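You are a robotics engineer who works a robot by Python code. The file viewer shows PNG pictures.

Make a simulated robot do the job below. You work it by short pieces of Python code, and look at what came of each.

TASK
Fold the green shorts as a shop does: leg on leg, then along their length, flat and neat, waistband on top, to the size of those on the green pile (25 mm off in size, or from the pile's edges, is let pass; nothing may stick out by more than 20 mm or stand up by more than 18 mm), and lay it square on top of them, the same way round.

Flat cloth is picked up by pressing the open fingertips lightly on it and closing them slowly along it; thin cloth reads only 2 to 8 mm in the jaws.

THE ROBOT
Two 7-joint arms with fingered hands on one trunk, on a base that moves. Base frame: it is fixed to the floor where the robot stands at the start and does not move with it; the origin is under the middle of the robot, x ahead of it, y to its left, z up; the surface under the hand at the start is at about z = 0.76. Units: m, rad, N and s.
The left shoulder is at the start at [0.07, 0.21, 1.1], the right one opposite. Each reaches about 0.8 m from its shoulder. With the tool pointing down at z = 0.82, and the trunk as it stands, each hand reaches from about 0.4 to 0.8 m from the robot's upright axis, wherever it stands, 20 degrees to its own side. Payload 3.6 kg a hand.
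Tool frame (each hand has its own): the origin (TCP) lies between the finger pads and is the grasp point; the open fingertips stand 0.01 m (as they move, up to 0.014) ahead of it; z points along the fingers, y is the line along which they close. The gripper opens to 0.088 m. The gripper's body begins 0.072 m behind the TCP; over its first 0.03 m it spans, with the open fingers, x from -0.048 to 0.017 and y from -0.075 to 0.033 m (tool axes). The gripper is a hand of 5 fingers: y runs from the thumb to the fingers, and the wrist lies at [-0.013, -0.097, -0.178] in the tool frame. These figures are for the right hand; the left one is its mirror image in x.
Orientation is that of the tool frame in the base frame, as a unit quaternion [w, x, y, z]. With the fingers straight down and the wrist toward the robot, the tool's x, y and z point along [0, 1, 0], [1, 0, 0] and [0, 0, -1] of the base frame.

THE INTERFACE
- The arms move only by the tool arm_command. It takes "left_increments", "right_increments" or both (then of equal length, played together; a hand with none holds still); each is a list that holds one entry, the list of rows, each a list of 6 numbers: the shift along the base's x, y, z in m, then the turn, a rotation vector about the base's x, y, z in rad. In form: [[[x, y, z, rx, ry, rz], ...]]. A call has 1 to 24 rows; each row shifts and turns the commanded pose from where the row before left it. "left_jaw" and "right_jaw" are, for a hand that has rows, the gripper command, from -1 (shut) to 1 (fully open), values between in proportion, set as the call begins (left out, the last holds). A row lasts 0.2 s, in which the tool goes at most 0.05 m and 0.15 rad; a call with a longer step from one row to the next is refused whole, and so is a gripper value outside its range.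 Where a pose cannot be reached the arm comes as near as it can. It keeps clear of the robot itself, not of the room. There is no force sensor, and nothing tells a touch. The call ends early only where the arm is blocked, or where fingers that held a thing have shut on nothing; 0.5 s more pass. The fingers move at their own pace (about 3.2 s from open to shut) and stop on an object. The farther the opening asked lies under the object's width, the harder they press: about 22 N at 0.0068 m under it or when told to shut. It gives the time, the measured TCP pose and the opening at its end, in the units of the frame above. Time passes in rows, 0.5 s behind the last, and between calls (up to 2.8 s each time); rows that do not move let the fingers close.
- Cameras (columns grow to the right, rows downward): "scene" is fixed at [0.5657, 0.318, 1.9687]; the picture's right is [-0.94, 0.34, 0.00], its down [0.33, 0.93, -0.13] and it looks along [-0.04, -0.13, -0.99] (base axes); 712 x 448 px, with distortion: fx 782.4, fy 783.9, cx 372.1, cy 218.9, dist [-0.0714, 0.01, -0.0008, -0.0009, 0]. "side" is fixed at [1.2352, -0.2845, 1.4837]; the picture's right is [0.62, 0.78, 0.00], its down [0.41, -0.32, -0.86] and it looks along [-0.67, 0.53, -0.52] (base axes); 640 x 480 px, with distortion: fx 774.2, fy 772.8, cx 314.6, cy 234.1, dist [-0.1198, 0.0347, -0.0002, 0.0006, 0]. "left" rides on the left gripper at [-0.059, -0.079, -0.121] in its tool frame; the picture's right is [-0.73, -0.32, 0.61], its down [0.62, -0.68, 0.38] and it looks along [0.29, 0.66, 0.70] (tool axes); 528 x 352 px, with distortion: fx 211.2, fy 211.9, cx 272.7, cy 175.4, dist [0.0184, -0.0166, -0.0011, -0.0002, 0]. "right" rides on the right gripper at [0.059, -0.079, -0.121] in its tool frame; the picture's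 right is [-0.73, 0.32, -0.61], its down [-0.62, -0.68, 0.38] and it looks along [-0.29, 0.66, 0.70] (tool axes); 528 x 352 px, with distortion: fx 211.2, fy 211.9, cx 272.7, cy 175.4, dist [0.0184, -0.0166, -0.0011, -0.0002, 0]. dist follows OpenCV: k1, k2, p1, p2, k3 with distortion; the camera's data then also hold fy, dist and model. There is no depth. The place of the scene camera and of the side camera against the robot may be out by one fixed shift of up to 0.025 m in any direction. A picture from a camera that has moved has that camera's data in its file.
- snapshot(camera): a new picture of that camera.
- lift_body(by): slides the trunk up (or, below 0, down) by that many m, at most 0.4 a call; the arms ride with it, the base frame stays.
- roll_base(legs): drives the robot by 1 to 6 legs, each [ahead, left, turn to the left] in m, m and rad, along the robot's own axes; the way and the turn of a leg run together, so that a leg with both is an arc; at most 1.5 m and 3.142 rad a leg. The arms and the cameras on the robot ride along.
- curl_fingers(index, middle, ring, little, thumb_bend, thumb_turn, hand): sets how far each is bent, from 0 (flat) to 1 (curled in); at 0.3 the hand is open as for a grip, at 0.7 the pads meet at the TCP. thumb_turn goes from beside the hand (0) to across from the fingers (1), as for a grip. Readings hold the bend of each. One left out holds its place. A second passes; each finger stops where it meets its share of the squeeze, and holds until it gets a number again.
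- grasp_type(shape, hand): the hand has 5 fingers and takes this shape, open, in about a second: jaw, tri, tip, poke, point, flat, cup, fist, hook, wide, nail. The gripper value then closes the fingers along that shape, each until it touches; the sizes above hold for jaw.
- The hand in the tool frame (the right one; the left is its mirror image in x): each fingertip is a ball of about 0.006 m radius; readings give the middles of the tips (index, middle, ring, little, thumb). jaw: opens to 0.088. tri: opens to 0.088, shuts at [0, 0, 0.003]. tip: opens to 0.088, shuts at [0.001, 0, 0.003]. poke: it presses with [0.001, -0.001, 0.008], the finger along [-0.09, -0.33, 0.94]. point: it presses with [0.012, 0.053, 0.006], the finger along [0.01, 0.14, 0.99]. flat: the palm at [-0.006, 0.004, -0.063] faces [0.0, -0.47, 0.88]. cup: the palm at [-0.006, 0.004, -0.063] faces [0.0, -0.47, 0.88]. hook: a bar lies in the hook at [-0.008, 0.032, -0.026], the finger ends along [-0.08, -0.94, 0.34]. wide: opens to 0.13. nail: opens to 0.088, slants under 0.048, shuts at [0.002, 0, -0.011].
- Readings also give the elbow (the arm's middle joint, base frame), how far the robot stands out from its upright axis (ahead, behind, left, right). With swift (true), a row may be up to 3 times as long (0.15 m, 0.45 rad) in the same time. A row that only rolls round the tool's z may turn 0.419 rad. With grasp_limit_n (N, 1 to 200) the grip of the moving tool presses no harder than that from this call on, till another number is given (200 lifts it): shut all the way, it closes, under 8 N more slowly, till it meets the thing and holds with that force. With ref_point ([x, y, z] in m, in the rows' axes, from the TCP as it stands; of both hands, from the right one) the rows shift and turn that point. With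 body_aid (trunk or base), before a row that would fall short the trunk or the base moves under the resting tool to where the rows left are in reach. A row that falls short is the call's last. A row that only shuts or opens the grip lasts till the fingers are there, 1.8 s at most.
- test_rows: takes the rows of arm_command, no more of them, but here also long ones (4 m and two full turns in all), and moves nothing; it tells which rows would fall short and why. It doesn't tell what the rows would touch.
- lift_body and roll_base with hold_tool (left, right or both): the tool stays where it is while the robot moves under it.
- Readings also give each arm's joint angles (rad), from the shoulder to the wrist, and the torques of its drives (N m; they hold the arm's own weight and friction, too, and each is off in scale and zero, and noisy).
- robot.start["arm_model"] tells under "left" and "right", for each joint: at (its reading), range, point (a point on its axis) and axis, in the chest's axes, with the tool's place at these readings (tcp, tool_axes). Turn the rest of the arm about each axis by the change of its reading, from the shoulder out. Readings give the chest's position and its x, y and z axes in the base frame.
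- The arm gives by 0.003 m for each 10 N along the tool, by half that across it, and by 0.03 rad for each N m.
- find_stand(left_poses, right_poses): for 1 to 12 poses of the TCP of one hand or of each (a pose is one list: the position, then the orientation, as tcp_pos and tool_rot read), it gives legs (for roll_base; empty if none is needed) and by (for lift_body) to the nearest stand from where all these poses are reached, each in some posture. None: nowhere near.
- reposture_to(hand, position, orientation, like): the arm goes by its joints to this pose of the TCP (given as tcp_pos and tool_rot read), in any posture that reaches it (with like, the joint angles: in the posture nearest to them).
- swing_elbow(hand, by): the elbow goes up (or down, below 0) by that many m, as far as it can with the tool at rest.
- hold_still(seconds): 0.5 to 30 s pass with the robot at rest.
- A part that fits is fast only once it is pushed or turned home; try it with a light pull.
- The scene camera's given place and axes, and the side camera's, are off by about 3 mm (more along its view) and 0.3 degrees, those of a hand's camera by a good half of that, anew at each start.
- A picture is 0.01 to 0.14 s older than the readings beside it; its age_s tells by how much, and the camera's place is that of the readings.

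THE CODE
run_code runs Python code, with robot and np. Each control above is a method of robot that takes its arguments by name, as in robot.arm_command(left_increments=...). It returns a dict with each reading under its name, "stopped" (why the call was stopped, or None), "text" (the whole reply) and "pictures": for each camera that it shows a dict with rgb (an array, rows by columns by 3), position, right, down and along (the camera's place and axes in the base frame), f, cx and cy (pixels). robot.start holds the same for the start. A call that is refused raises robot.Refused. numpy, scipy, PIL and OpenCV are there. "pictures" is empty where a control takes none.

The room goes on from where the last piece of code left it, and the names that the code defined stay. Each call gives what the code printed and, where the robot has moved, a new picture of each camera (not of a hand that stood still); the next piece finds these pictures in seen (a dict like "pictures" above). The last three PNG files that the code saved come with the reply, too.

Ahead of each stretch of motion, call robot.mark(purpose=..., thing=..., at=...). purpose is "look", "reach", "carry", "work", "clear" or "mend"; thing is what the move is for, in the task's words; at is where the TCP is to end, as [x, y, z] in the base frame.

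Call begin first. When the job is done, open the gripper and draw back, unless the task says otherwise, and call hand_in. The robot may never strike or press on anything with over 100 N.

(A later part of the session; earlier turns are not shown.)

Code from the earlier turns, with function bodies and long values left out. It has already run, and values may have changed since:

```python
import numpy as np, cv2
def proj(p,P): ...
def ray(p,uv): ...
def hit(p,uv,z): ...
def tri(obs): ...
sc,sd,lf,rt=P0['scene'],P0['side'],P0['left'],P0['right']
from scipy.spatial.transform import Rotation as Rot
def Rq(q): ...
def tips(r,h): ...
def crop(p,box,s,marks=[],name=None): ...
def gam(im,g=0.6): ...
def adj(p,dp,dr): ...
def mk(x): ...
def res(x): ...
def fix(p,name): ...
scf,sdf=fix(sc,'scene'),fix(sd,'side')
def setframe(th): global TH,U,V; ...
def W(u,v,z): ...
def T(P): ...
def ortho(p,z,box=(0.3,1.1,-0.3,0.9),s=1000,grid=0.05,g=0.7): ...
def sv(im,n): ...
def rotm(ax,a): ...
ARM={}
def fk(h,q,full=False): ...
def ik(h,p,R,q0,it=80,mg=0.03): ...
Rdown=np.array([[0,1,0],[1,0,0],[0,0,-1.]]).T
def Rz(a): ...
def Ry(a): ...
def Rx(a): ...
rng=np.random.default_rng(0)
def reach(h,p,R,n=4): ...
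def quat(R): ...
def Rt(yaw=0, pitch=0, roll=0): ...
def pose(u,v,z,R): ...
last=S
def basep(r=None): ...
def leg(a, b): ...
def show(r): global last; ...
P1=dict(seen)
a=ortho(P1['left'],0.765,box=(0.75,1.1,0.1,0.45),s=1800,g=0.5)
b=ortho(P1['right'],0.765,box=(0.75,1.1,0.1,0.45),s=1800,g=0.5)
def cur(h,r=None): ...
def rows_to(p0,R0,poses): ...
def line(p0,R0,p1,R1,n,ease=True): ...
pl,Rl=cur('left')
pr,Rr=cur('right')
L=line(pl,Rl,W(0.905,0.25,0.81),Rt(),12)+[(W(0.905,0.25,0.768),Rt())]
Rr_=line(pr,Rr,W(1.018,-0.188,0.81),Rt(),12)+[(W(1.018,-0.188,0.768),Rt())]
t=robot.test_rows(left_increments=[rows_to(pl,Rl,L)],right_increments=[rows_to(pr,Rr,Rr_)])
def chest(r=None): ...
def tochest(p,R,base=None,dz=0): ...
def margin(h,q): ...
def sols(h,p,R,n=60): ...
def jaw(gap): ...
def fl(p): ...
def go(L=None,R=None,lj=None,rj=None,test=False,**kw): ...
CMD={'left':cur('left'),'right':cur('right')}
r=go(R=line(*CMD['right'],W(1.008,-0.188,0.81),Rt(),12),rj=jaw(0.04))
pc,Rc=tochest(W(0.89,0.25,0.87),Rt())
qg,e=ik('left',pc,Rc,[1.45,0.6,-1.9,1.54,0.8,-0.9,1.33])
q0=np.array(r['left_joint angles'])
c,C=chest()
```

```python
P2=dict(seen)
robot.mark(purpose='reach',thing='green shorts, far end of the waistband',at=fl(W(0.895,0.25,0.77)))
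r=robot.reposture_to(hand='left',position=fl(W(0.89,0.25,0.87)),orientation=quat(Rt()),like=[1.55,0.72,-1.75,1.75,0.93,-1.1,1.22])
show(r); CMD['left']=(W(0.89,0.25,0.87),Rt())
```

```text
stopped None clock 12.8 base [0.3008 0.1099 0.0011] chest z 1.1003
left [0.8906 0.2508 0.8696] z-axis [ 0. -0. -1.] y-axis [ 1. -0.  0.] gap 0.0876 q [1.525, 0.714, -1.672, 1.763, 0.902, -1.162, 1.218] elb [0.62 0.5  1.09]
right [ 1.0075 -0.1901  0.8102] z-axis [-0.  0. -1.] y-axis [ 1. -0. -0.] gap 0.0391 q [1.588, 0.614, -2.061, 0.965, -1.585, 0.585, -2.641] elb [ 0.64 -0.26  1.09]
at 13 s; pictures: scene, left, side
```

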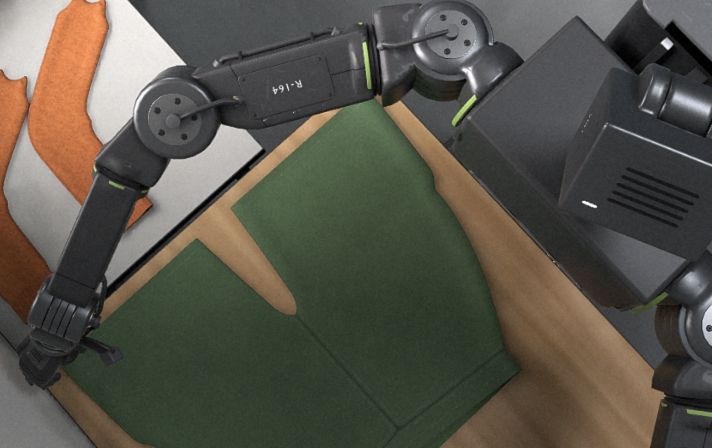

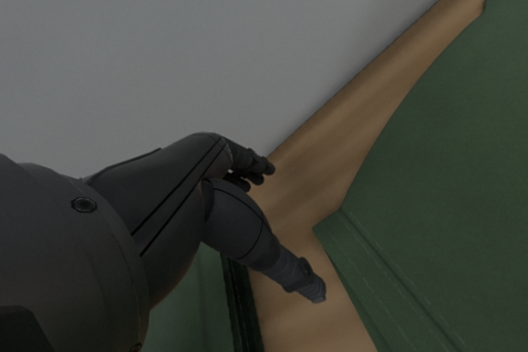

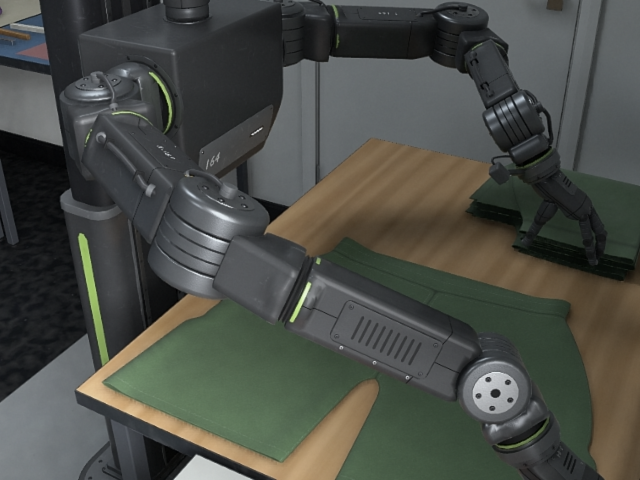

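```python
P3=dict(seen)
def gcrop(p,box,s,g=0.55,step=10,marks=[]):
    im=gam(crop(p,box,s,marks),g); x0,y0,x1,y1=box; ov=im.copy()
    for x in range((x0//step+1)*step,x1,step):
        X=int((x-x0+.5)*s); cv2.line(ov,(X,0),(X,im.shape[0]),(255,255,255),1); cv2.putText(im,str(x),(X-12,10),0,0.35,(255,255,0),1)
    for y in range((y0//step+1)*step,y1,step):
        Y=int((y-y0+.5)*s); cv2.line(ov,(0,Y),(im.shape[1],Y),(255,255,255),1); cv2.putText(im,str(y),(0,Y+4),0,0.35,(255,255,0),1)
    return cv2.addWeighted(ov,0.15,im,0.85,0)
sv(np.vstack([np.hstack([gcrop(P2['right'],(225,180,305,250),8),gcrop(P3['left'],(290,190,370,260),8)]),
 np.hstack([gcrop(P1['right'],(85,160,165,230),8),gcrop(P1['left'],(400,45,480,115),8)])]),'a.png')
ims=[ortho(p,0.760,box=(0.9,1.1,-0.3,0.05),s=1900,g=0.55,grid=0.025) for p in (P2['right'],scf,P3['left'],P1['right'])]
sv(np.vstack([np.hstack(ims[:2]),np.hstack(ims[2:])]),'b.png')
```

```text
at 13 s; pictures: a.png, b.png
```

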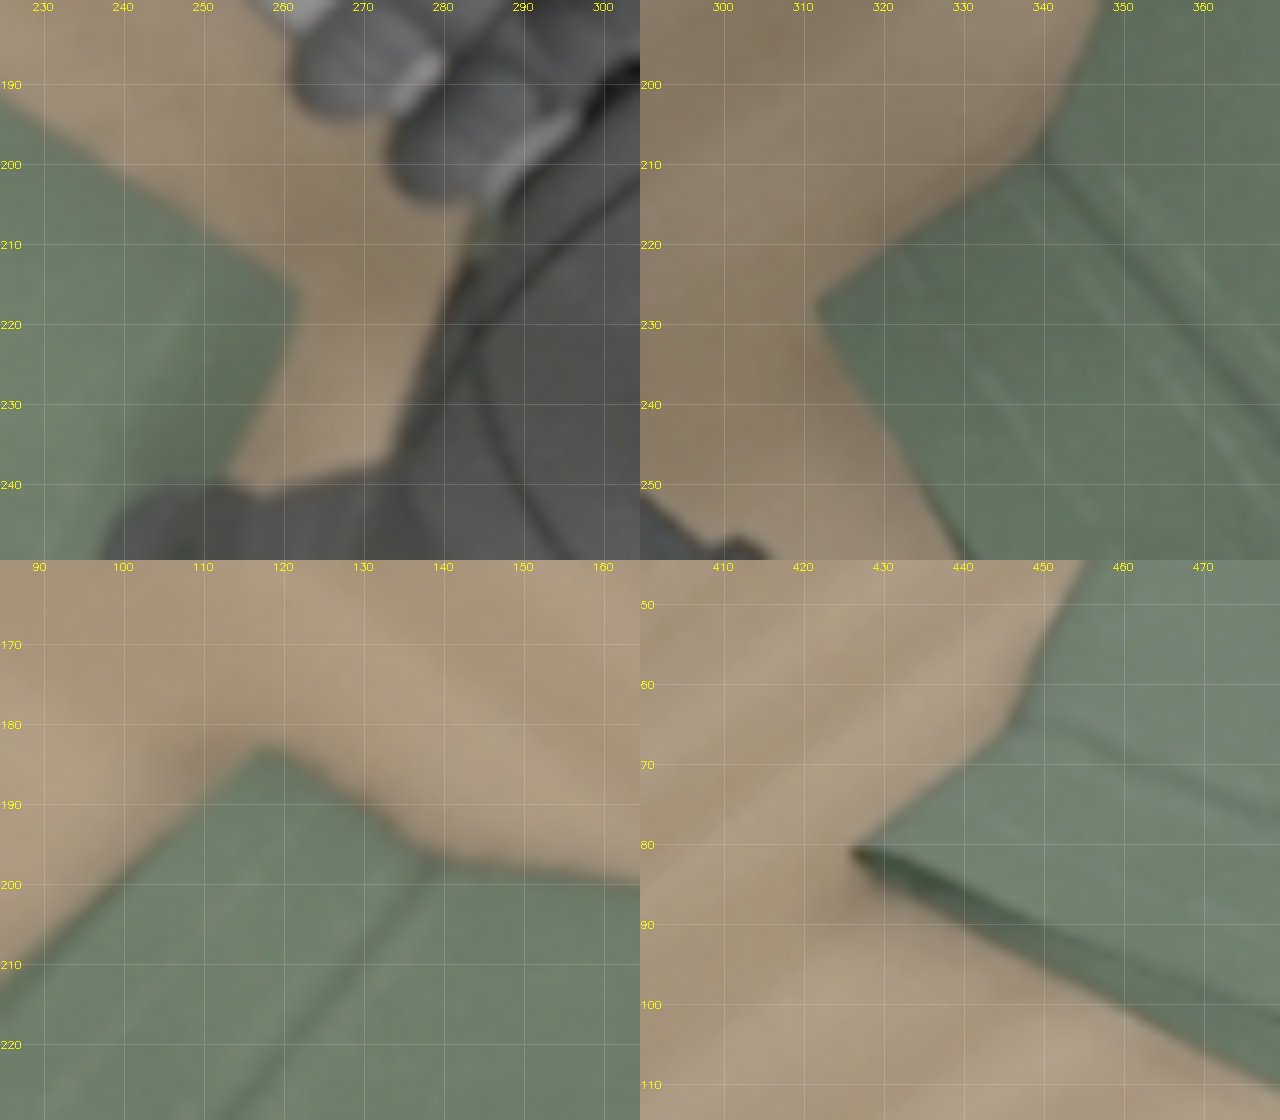

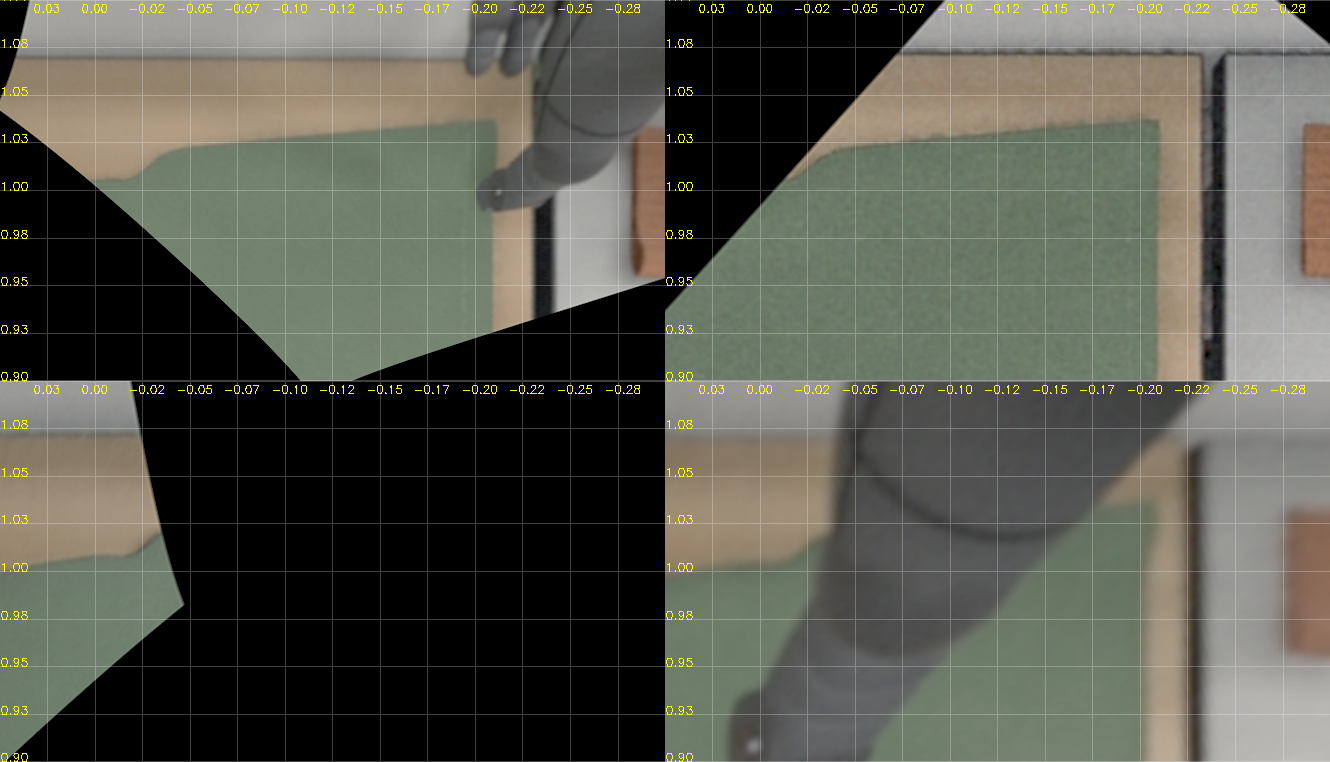

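```python
for k,ob in {'hem':[(P2['right'],(262.5,216)),(scf,(57,364)),(lf,(310,44))],
 'wb top':[(P3['left'],(311,227)),(P1['right'],(118,182)),(P1['left'],(425.5,80.7)),(sdf,(570.5,304))],
 'wb seam':[(P3['left'],(339.5,208.5)),(P1['right'],(139,197)),(P1['left'],(446.5,65)),(sdf,(565.5,318.5))]}.items():
    X,e=tri(ob); print(k,np.round(T(X),4),e)
# emulate fold with base ride of D
D=0.29; UC=0.718
def foldpts(ur,ul,hr,hl,D,n=6):
    rr=ur-UC; rl=ul-UC; a=D/2
    A=[];B=[]
    for i in range(1,n+1):
        s=i/n
        tr=np.arccos(a/rr)*s; 
        A.append(((UC+rr*np.cos(tr),0.77+hr*np.sin(tr)/np.sin(np.arccos(a/rr))),(UC+a+(rl-a)*np.cos(s*np.pi/2),0.77+hl*np.sin(s*np.pi/2))))
    return A
A=foldpts(1.0,0.88,0.2,0.09,D)
Lp=[(W(0.893,0.25,0.77),Rt())]+[(W(l[0],0.25,l[1]),Rt()) for r_,l in A]
Rp=[(W(1.01,-0.188,0.77),Rt())]+[(W(r_[0],-0.188,r_[1]),Rt()) for r_,l in A]
for r_,l in A[::-1][1:]+[((1.01,0.775),(0.893,0.775))]:
    Lp.append((W(2*UC-l[0]+D,0.25,l[1]),Rt())); Rp.append((W(2*UC-r_[0]+D,-0.188,r_[1]),Rt()))
print([np.round(T(p[0]),3).tolist() for p in Rp])
t=go(L=Lp,R=Rp,test=True)
```

```text
hem [ 1.034  -0.2075  0.7656] [array([-0.2, -0.2]), array([-0.1, -1.1]), array([-0.4,  0.3])]
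wb top [0.9173 0.2707 0.7685] [array([-1.3,  1.2]), array([0.3, 0.5]), array([ 0.8, -0.3]), array([0.9, 0.4])]
wb seam [0.9166 0.2311 0.7677] [array([-1.5,  0.7]), array([1.1, 0.5]), array([-0.2,  0.1]), array([-0.5,  0.1])]
[[1.01, -0.188, 0.77], [0.996, -0.188, 0.81], [0.984, -0.188, 0.849], [0.963, -0.188, 0.885], [0.936, -0.188, 0.918], [0.902, -0.188, 0.947], [0.863, -0.188, 0.97], [0.824, -0.188, 0.947], [0.79, -0.188, 0.918], [0.763, -0.188, 0.885], [0.742, -0.188, 0.849], [0.73, -0.188, 0.81], [0.716, -0.188, 0.775]]
every row is in reach
left fingertips at the last pose, as now bent (base frame): [[0.714, 0.573, 0.773], [0.71, 0.586, 0.772], [0.704, 0.599, 0.775], [0.697, 0.61, 0.791], [0.621, 0.538, 0.774]]
right fingertips at the last pose, as now bent (base frame): [[0.754, 0.123, 0.773], [0.759, 0.11, 0.773], [0.766, 0.098, 0.776], [0.772, 0.086, 0.786], [0.707, 0.097, 0.773]]
at 13 s; pictures: scene, side
```

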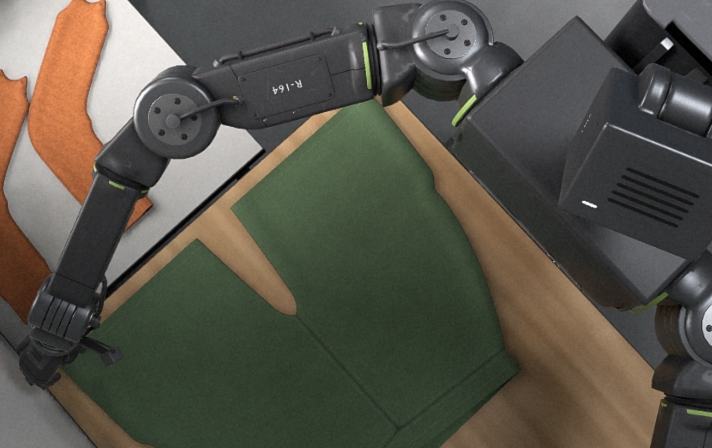

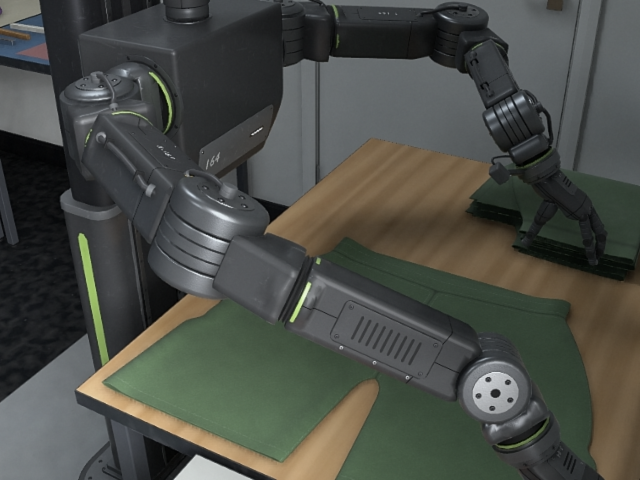

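```python
def path(p0,R0,way,ns,ease=True):
    out=[]
    for (p,R),n in zip(way,ns):
        out+=line(p0,R0,p,R,n,ease); p0,R0=p,R
    return out
robot.mark(purpose='reach',thing='green shorts, outer edge of the far leg',at=fl(W(1.012,-0.186,0.7695)))
print(last['left_joint torques'],last['right_joint torques'])
r=go(L=line(*CMD['left'],W(0.897,0.245,0.7695),Rt(),10),R=line(*CMD['right'],W(1.012,-0.186,0.7695),Rt(),10),lj=jaw(0.042),rj=jaw(0.04))
for h in['left','right']: print(r[h+'_joint torques'],np.round([T(x) for x in tips(r,h)],4).tolist(),r[h+'_bend'])
```

```text
[13.32, -0.09, 7.03, 0.45, -0.41, 0.07, 0.07] [23.01, 0.33, 5.32, -1.57, -0.34, -0.38, -0.1]
stopped None clock 15.4 base [0.3008 0.1099 0.0011] chest z 1.1005
left [0.8973 0.2457 0.7723] z-axis [-0.  0. -1.] y-axis [ 1.  0. -0.] gap 0.0414 q [1.356, 0.634, -1.742, 1.607, 0.731, -1.011, 1.293] elb [0.63 0.48 1.04]
right [ 1.011  -0.1875  0.7706] z-axis [-0.  0. -1.] y-axis [ 1. -0. -0.] gap 0.0389 q [1.482, 0.552, -2.037, 0.838, -1.553, 0.531, -2.7] elb [ 0.64 -0.24  1.06]
[10.99, 0.71, 4.56, 0.44, -0.05, -0.09, -0.05] [[0.9247, 0.2414, 0.7691], [0.9236, 0.2548, 0.768], [0.9248, 0.269, 0.7728], [0.9268, 0.2814, 0.7825], [0.8699, 0.2454, 0.7701]] [0.51, 0.5, 0.51, 0.51, 0.5, 1.0]
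[20.5, 0.29, 4.1, -1.35, -0.17, -0.17, -0.13] [[1.0371, -0.1822, 0.767], [1.0373, -0.196, 0.7675], [1.0377, -0.2105, 0.7709], [1.0398, -0.2237, 0.7799], [0.9846, -0.1872, 0.7681]] [0.52, 0.52, 0.52, 0.52, 0.54, 1.0]
at 15 s; pictures: scene, right, left, side
```

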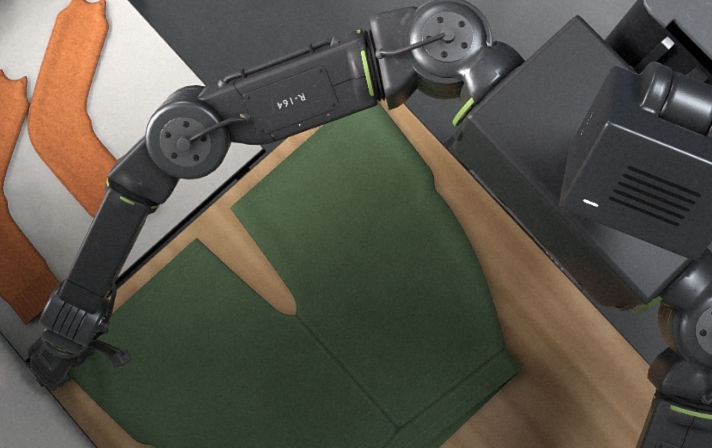

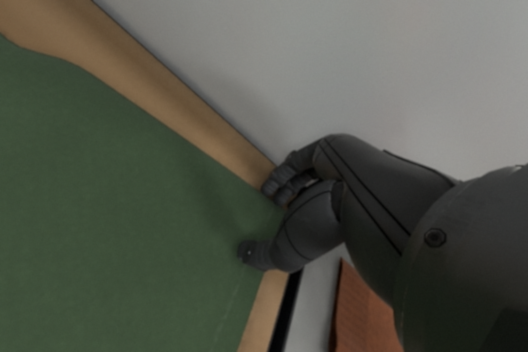

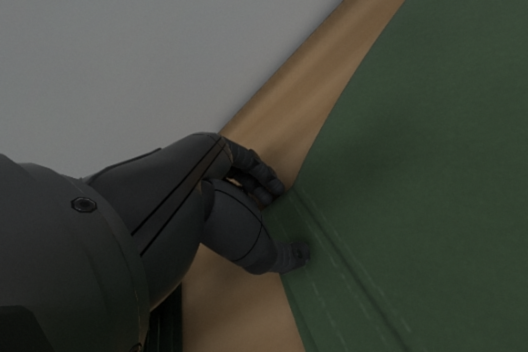

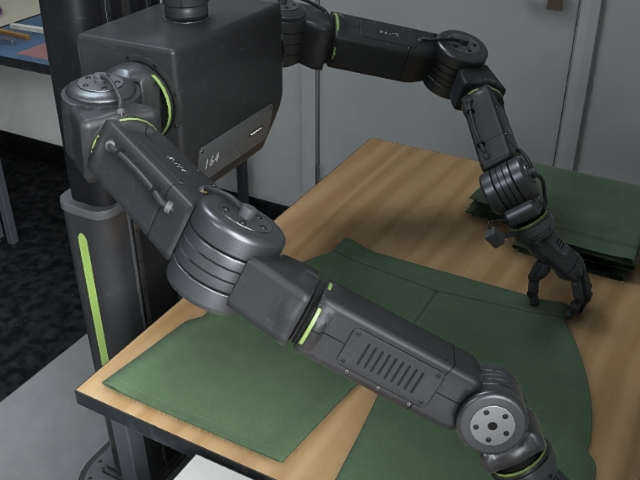

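```python
def stay(h,n): return [CMD[h]]*n
robot.mark(purpose='work',thing='green shorts, outer edge of the far leg',at=fl(W(1.012,-0.186,0.7695)))
r=go(L=stay('left',1),R=stay('right',1),lj=-1,rj=-1)
def rep(r):
    for h in['left','right']: print(h,r[h+'_joint torques'],np.round([T(x) for x in tips(r,h)],4).tolist(),r[h+'_bend'])
rep(r)
def zoomhands(P=None,name='z.png',box=(170,120,370,300),s=3.4):
    P=P or {k:robot.snapshot(camera=k)['pictures'][k] for k in ['left','right']}
    sv(np.hstack([gam(crop(P['left'],box,s),0.5),gam(crop(P['right'],box,s),0.5)]),name); return P
PH=zoomhands()
```

```text
stopped None clock 18.3 base [0.3008 0.1099 0.0011] chest z 1.1004
left [0.8971 0.2452 0.7724] z-axis [ 0. -0. -1.] y-axis [1. 0. 0.] gap 0.0 q [1.354, 0.632, -1.742, 1.609, 0.73, -1.011, 1.295] elb [0.63 0.48 1.04]
right [ 1.0105 -0.1869  0.7713] z-axis [-0.  0. -1.] y-axis [ 1. -0. -0.] gap 0.0 q [1.482, 0.552, -2.035, 0.84, -1.553, 0.531, -2.7] elb [ 0.64 -0.24  1.06]
left [11.08, 2.11, 4.33, 0.19, -0.28, -0.24, -0.02] [[0.8963, 0.2397, 0.7706], [0.894, 0.2552, 0.7693], [0.895, 0.2678, 0.7718], [0.8972, 0.28, 0.7824], [0.8805, 0.2461, 0.7698]] [0.72, 0.72, 0.72, 0.72, 0.6, 1.0]
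right [20.4, 1.52, 3.11, -1.62, -0.61, -0.19, -0.13] [[1.0121, -0.1816, 0.7682], [1.01, -0.1981, 0.7678], [1.0093, -0.2099, 0.7699], [1.0105, -0.222, 0.7814], [1.0004, -0.1866, 0.7686]] [0.7, 0.71, 0.72, 0.72, 0.69, 1.0]
at 18 s; pictures: scene, right, left, side, z.png
```

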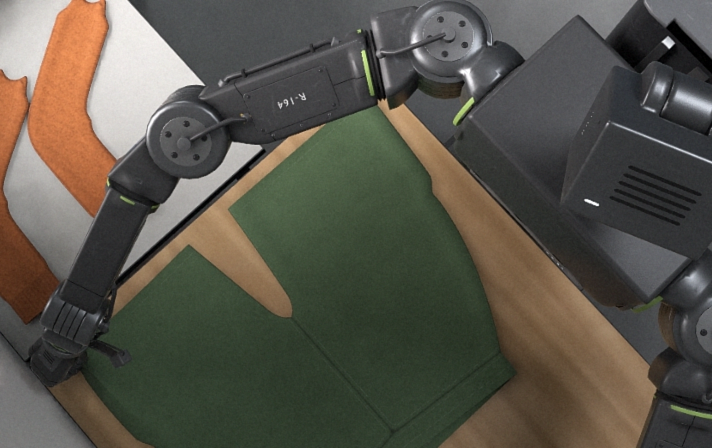

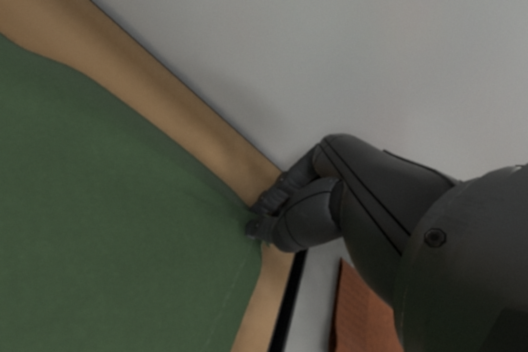

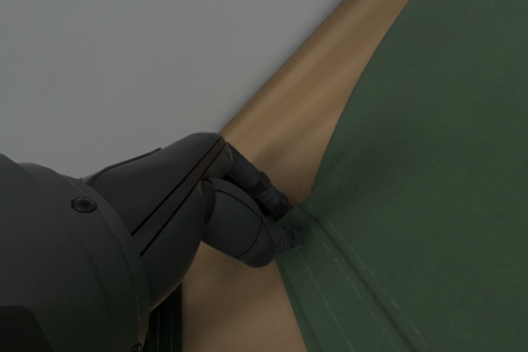

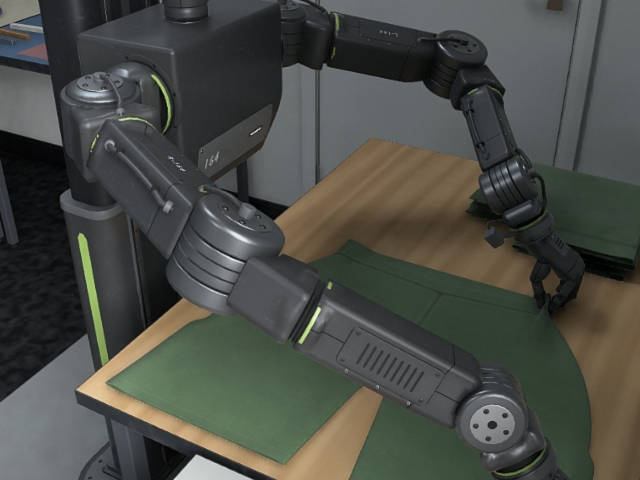

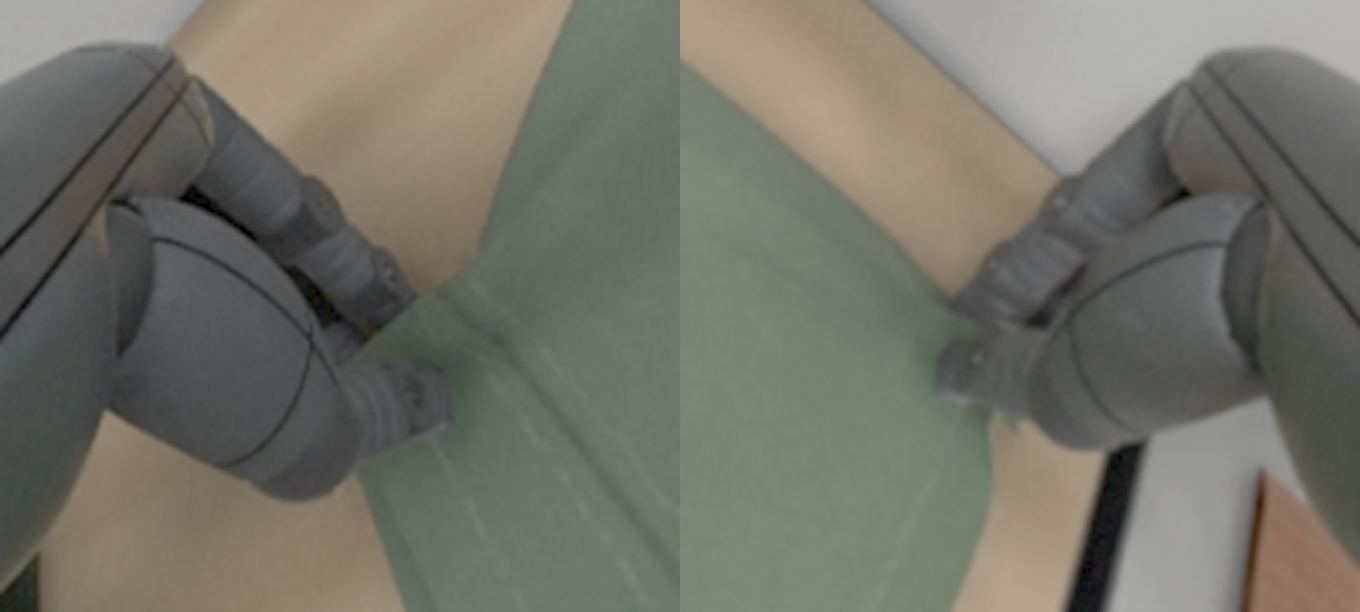

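```python
robot.mark(purpose='work',thing='green shorts, far leg onto the near leg',at=fl(W(0.43,-0.186,0.775)))
r=go(L=line(*CMD['left'],W(0.888,0.245,0.805),Rt(),4),R=line(*CMD['right'],W(1.0,-0.186,0.82),Rt(),4))
rep(r); PH=zoomhands()
def snap(k): return fix(robot.snapshot(camera=k)['pictures'][k],k)
sv(ortho(snap('scene'),0.764,box=(0.35,1.1,-0.35,0.45),s=1300),'o_sc.png')
```

```text
stopped None clock 19.7 base [0.3008 0.1099 0.0011] chest z 1.1025
left [0.8883 0.2453 0.8047] z-axis [ 0.  0. -1.] y-axis [ 1. -0.  0.] gap 0.0 q [1.398, 0.674, -1.712, 1.703, 0.763, -1.082, 1.288] elb [0.62 0.49 1.06]
right [ 0.9993 -0.1881  0.82  ] z-axis [-0.  0. -1.] y-axis [ 1. -0. -0.] gap 0.0 q [1.63, 0.644, -2.096, 1.049, -1.627, 0.586, -2.571] elb [ 0.63 -0.26  1.1 ]
left [12.87, 1.94, 6.47, 0.56, -0.57, -0.17, 0.01] [[0.8873, 0.2401, 0.8014], [0.8864, 0.2556, 0.802], [0.8863, 0.2679, 0.8041], [0.8885, 0.28, 0.8148], [0.8718, 0.2456, 0.8031]] [0.71, 0.72, 0.72, 0.72, 0.61, 1.0]
right [23.82, 0.33, 5.07, -2.41, -0.53, -0.4, -0.15] [[1.0023, -0.1836, 0.8158], [0.9988, -0.1993, 0.8165], [0.9981, -0.2111, 0.8185], [0.9993, -0.2232, 0.8301], [0.9898, -0.1869, 0.8167]] [0.69, 0.71, 0.72, 0.72, 0.69, 1.0]
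at 20 s; pictures: scene, right, left, side, z.png, o_sc.png
```

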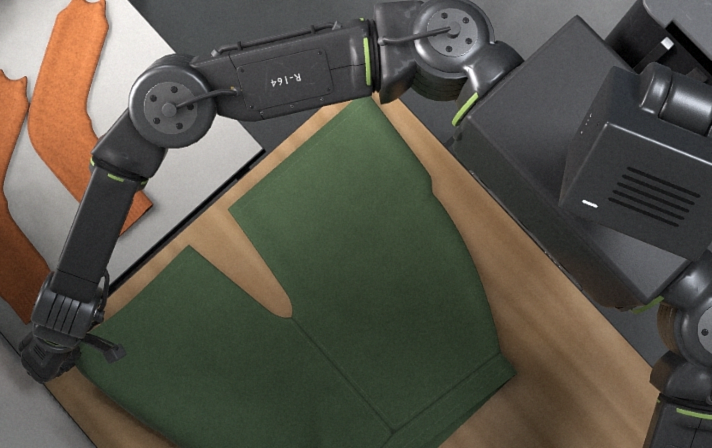

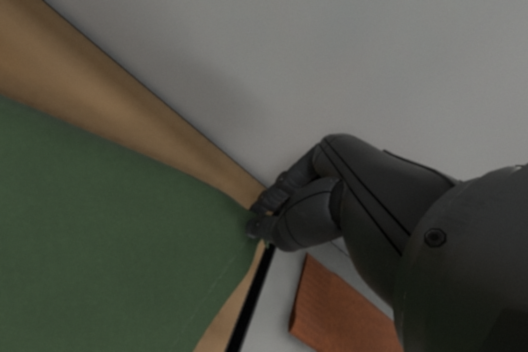

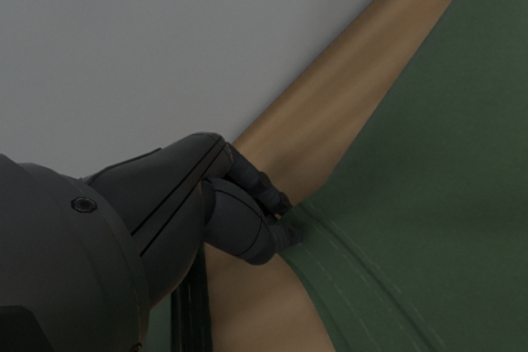

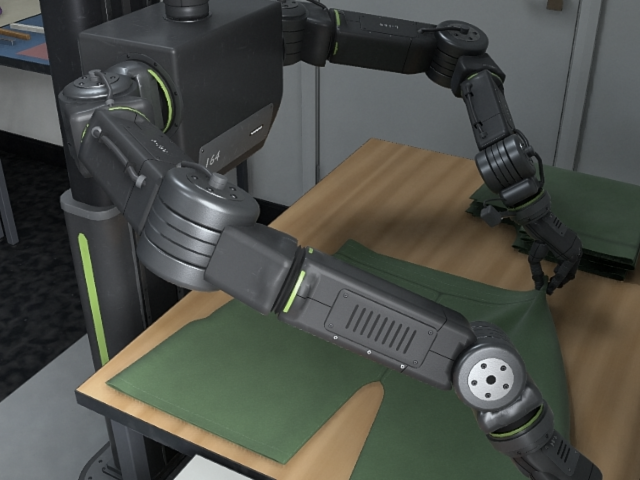

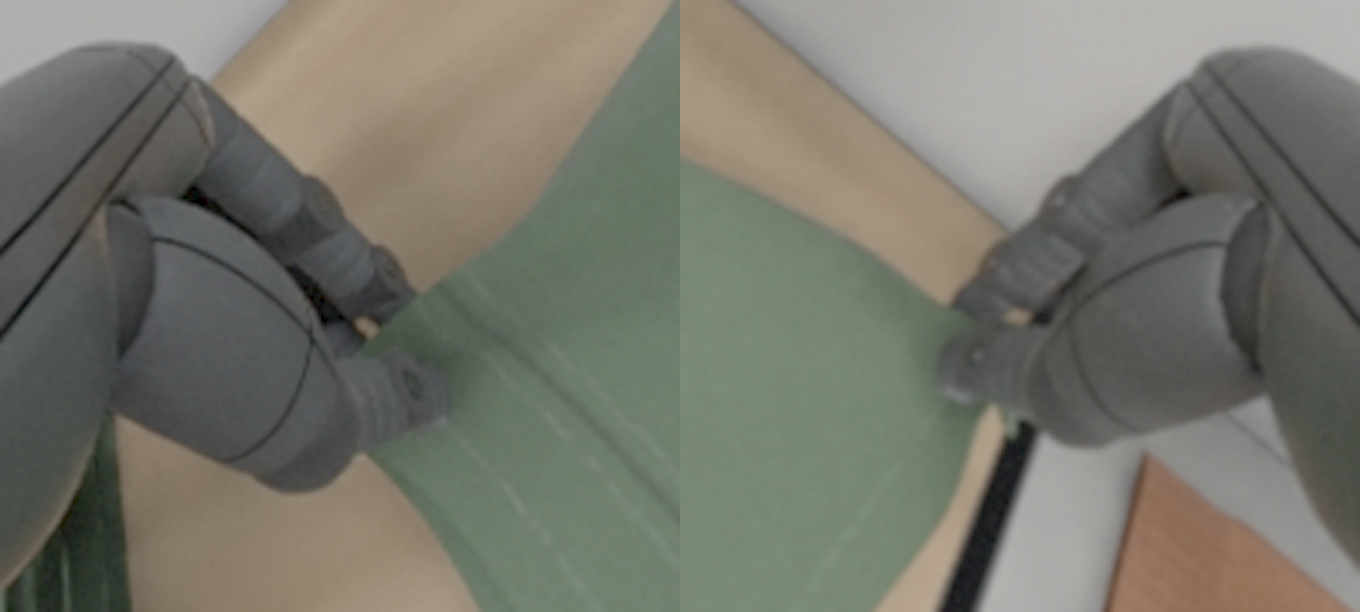

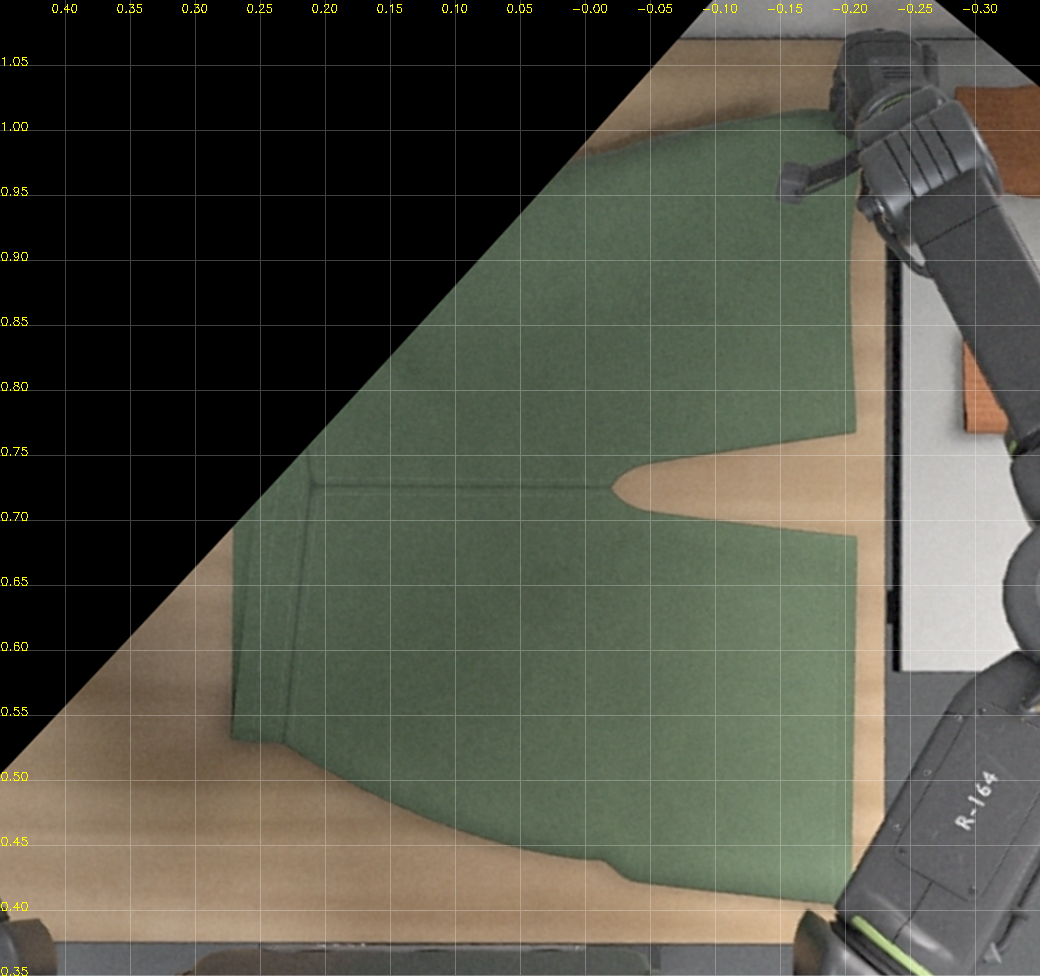

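```python
UC=0.725
def ease(n): 
    s=np.arange(1,n+1)/n; return 0.5*s+0.25*(1-np.cos(np.pi*s))
th=np.radians(14+(87-14)*ease(13))
Lp=[(W(UC+0.166*np.cos(t),0.245,0.77+0.145*np.sin(t)),Rt()) for t in th]
Rp=[(W(UC+0.280*np.cos(t),-0.186,0.77+0.215*np.sin(t)),Rt()) for t in th]
t=go(L=Lp,R=Rp,test=True)
if 'every row is in reach' in t['text']:
    r=go(L=Lp,R=Rp); rep(r)
```

```text
every row is in reach
left fingertips at the last pose, as now bent (base frame): [[0.579, 0.509, 0.911], [0.572, 0.523, 0.911], [0.567, 0.535, 0.913], [0.564, 0.546, 0.924], [0.563, 0.508, 0.912]]
right fingertips at the last pose, as now bent (base frame): [[0.754, 0.125, 0.981], [0.757, 0.109, 0.981], [0.761, 0.098, 0.984], [0.767, 0.087, 0.995], [0.744, 0.117, 0.982]]
stopped None clock 23.1 base [0.3008 0.1099 0.0011] chest z 1.101
left [0.7344 0.2454 0.9144] z-axis [ 0.  0. -1.] y-axis [ 1. -0.  0.] gap 0.0 q [2.007, 0.834, -2.072, 2.4, 0.965, -1.26, 1.698] elb [0.58 0.53 1.18]
right [ 0.739  -0.1874  0.9848] z-axis [ 0.  0. -1.] y-axis [1. 0. 0.] gap 0.0 q [2.286, 1.447, -2.082, 2.32, -1.878, 1.243, -2.218] elb [ 0.43 -0.4   1.13]
left [10.26, -1.93, 5.49, -0.55, -0.39, -0.18, -0.03] [[0.7334, 0.2402, 0.9111], [0.7325, 0.2557, 0.9117], [0.7324, 0.268, 0.9138], [0.7346, 0.2801, 0.9245], [0.7179, 0.2458, 0.9128]] [0.71, 0.72, 0.72, 0.72, 0.61, 1.0]
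right [9.93, -3.57, 7.08, -0.72, -0.69, -0.19, -0.11] [[0.742, -0.1829, 0.9806], [0.7386, -0.1986, 0.9813], [0.7379, -0.2104, 0.9833], [0.7391, -0.2225, 0.9949], [0.7295, -0.1862, 0.9815]] [0.69, 0.71, 0.72, 0.72, 0.69, 1.0]
at 23 s; pictures: scene, right, left, side
```

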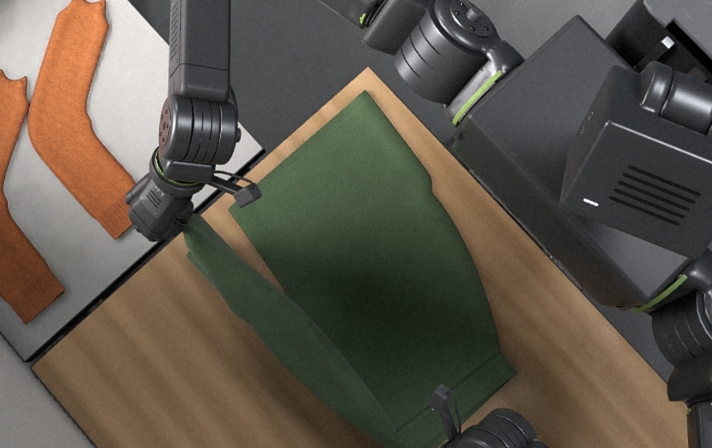

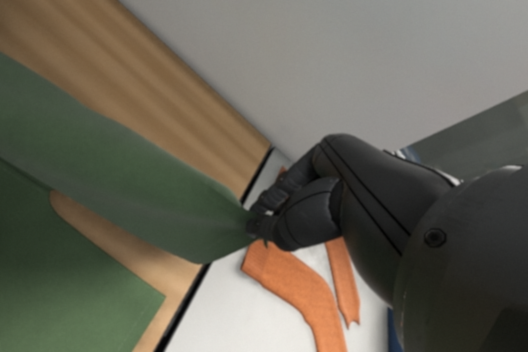

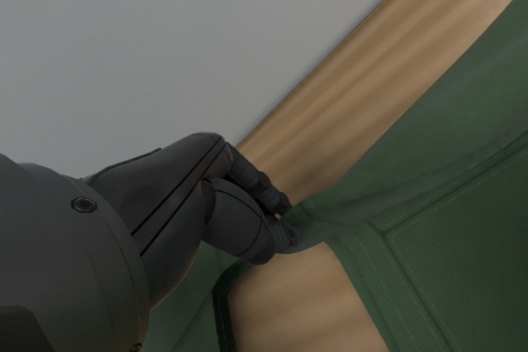

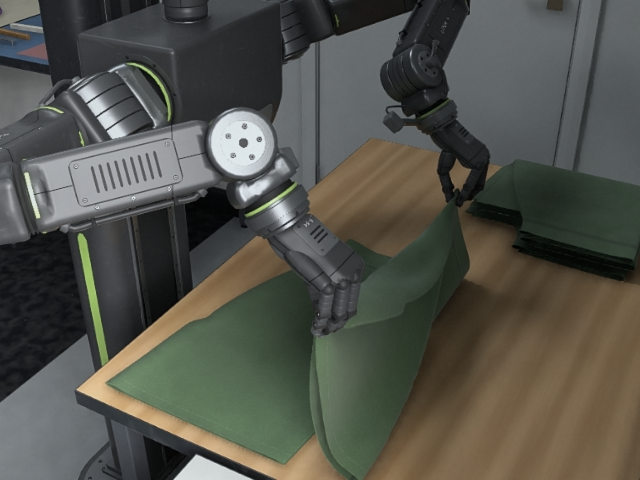

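```python
r=robot.roll_base(legs=[[-0.29,0.0,0.0]],hold_tool='both'); show(r); print(r['text'][:300])
CMD={'left':(cur('left')[0],cur('left')[1]),'right':(cur('right')[0],cur('right')[1])}
sv(ortho(snap('scene'),0.764,box=(0.35,1.1,-0.35,0.45),s=1300),'o_sc.png')
```

```text
stopped None clock 30.3 base [0.012  0.1085 0.0021] chest z 1.1
left [0.7345 0.2449 0.9148] z-axis [ 0. -0. -1.] y-axis [ 1. -0.  0.] gap 0.0 q [1.726, 0.333, -1.934, 0.974, 1.428, -0.887, 0.778] elb [0.38 0.4  1.14]
right [ 0.7393 -0.188   0.9842] z-axis [ 0. -0. -1.] y-axis [1. 0. 0.] gap 0.0 q [1.826, 0.572, -1.915, 0.853, -1.461, 0.934, -2.84] elb [ 0.35 -0.24  1.16]
clock: 30.3
left_tcp_pos: [0.5786, 0.5144, 0.9148]
left_tool_rot: [0.001, 0.551, 0.834, 0.0]
left_finger_gap: 0.0
left_shape: jaw
left_bend: [0.71, 0.72, 0.72, 0.72, 0.61, 1.0]
left_fingertips: [[-0.0052, -0.001, 0.0033], [0.0103, -0.0019, 0.0027], [0.0226, -0.002, 0.0006], [0.0347, 0.0002, -0.0101]
at 31 s; pictures: scene, side, o_sc.png
```

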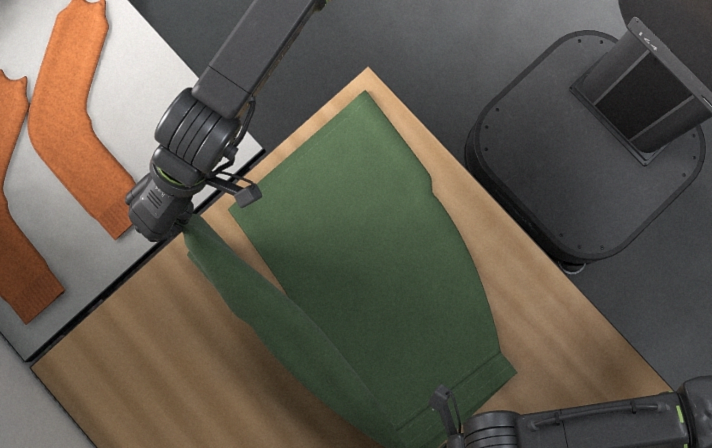

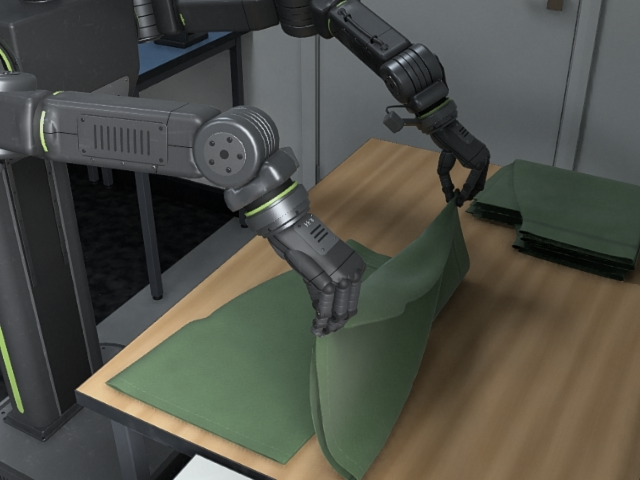

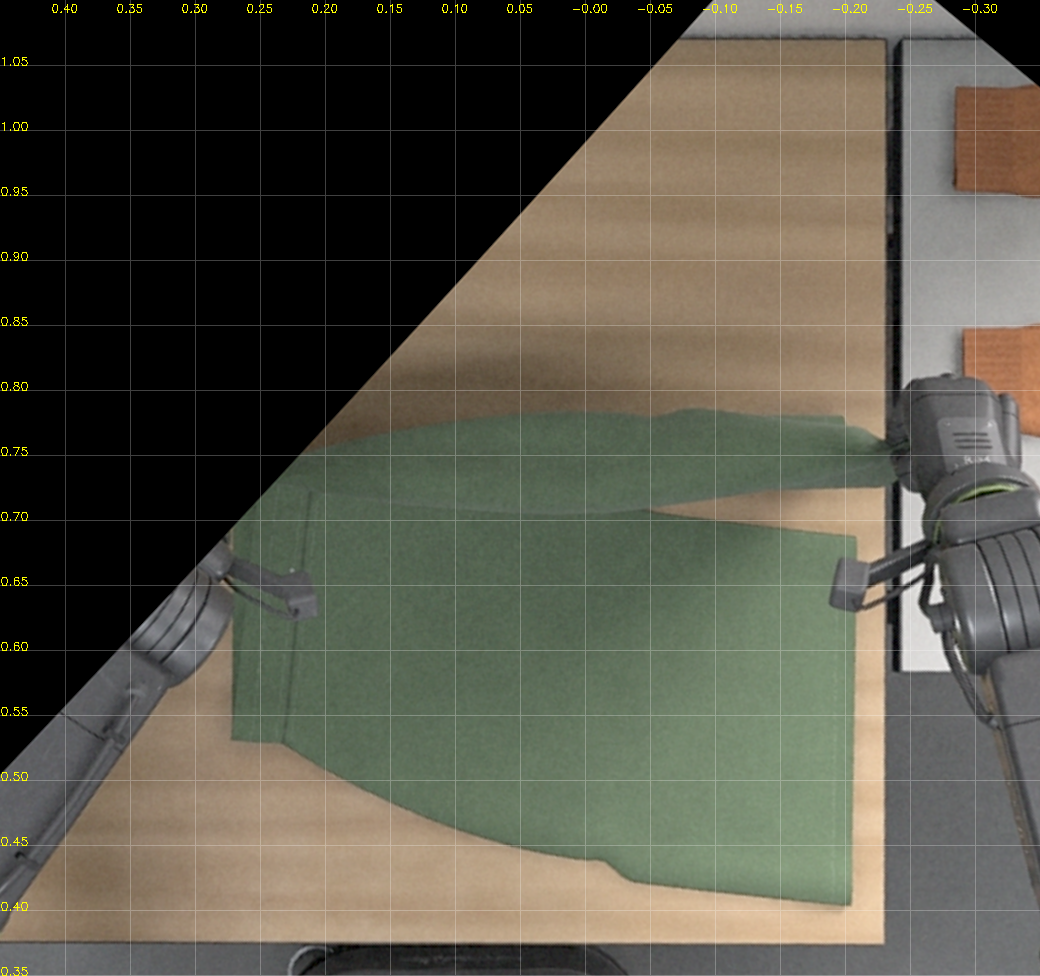

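```python
th=np.radians(87+(166-87)*ease(15)); sp=ease(15)
for pl_,pr_ in [(0.3,0.15),(0.2,0.0),(0,0)]:
    Lp=[(W(UC+0.004+0.156*np.cos(t),0.2455,0.772+0.143*np.sin(t)),Rt(pitch=pl_*s)) for t,s in zip(th,sp)]
    Rp=[(W(UC+0.278*np.cos(t),-0.187+0.003*s,0.772+0.213*np.sin(t)),Rt(pitch=pr_*s)) for t,s in zip(th,sp)]
    t=go(L=Lp+[(W(0.565,0.2455,0.785),Rt(pitch=pl_))],R=Rp+[(W(0.435,-0.184,0.78),Rt(pitch=pr_))],test=True)
    if 'every row is in reach' in t['text']:
        print('use',pl_,pr_); r=go(L=Lp,R=Rp); rep(r); break
sv(ortho(snap('scene'),0.768,box=(0.35,0.85,-0.3,0.35),s=2000),'o_sc.png'); PH=zoomhands(box=(140,100,400,352),s=2.7)
```

```text
right hand would fall short: row 16 (row 16: joint 5 at its end (1 is at the shoulder); short by 0.017 m and 0.0 rad; another posture of the arm reaches the last pose; with body_aid the robot looks for a place from which the rows are in reach)
left fingertips at the last pose, as now bent (base frame): [[0.423, 0.443, 0.782], [0.416, 0.456, 0.782], [0.411, 0.468, 0.783], [0.405, 0.479, 0.795], [0.408, 0.442, 0.778]]
right fingertips at the last pose, as now bent (base frame): [[0.472, 0.009, 0.777], [0.476, -0.007, 0.777], [0.479, -0.019, 0.779], [0.484, -0.03, 0.79], [0.463, 0.0, 0.776]]
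every row is in reach
left fingertips at the last pose, as now bent (base frame): [[0.423, 0.443, 0.782], [0.416, 0.456, 0.782], [0.411, 0.468, 0.784], [0.406, 0.479, 0.795], [0.407, 0.442, 0.78]]
right fingertips at the last pose, as now bent (base frame): [[0.472, 0.009, 0.777], [0.476, -0.007, 0.777], [0.479, -0.019, 0.78], [0.485, -0.029, 0.791], [0.463, 0.0, 0.778]]
use 0.2 0.0
stopped None clock 34.1 base [0.0121 0.1085 0.0021] chest z 1.1004
left [0.5769 0.2455 0.8072] z-axis [ 0.19  0.   -0.98] y-axis [ 0.98 -0.    0.19] gap 0.0 q [1.641, 0.67, -2.112, 1.908, 0.471, -1.026, 1.765] elb [0.34 0.49 1.1 ]
right [ 0.4539 -0.1835  0.824 ] z-axis [ 0. -0. -1.] y-axis [1. 0. 0.] gap 0.0 q [1.784, 1.379, -2.173, 2.272, -2.45, 0.927, -1.906] elb [ 0.17 -0.4   1.1 ]
left [12.17, -0.11, 6.05, -0.63, -0.61, -0.25, 0.01] [[0.5775, 0.2412, 0.8039], [0.5755, 0.2558, 0.8042], [0.575, 0.2681, 0.8063], [0.5751, 0.2802, 0.8172], [0.561, 0.2458, 0.8024]] [0.71, 0.72, 0.72, 0.72, 0.61, 1.0]
right [9.93, -0.76, 5.97, 1.53, -0.83, -0.01, -0.11] [[0.4569, -0.179, 0.8198], [0.4535, -0.1947, 0.8205], [0.4528, -0.2065, 0.8226], [0.4539, -0.2185, 0.8343], [0.4446, -0.1817, 0.8208]] [0.69, 0.71, 0.72, 0.72, 0.69, 1.0]
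at 34 s; pictures: scene, right, left, side, o_sc.png, z.png
```

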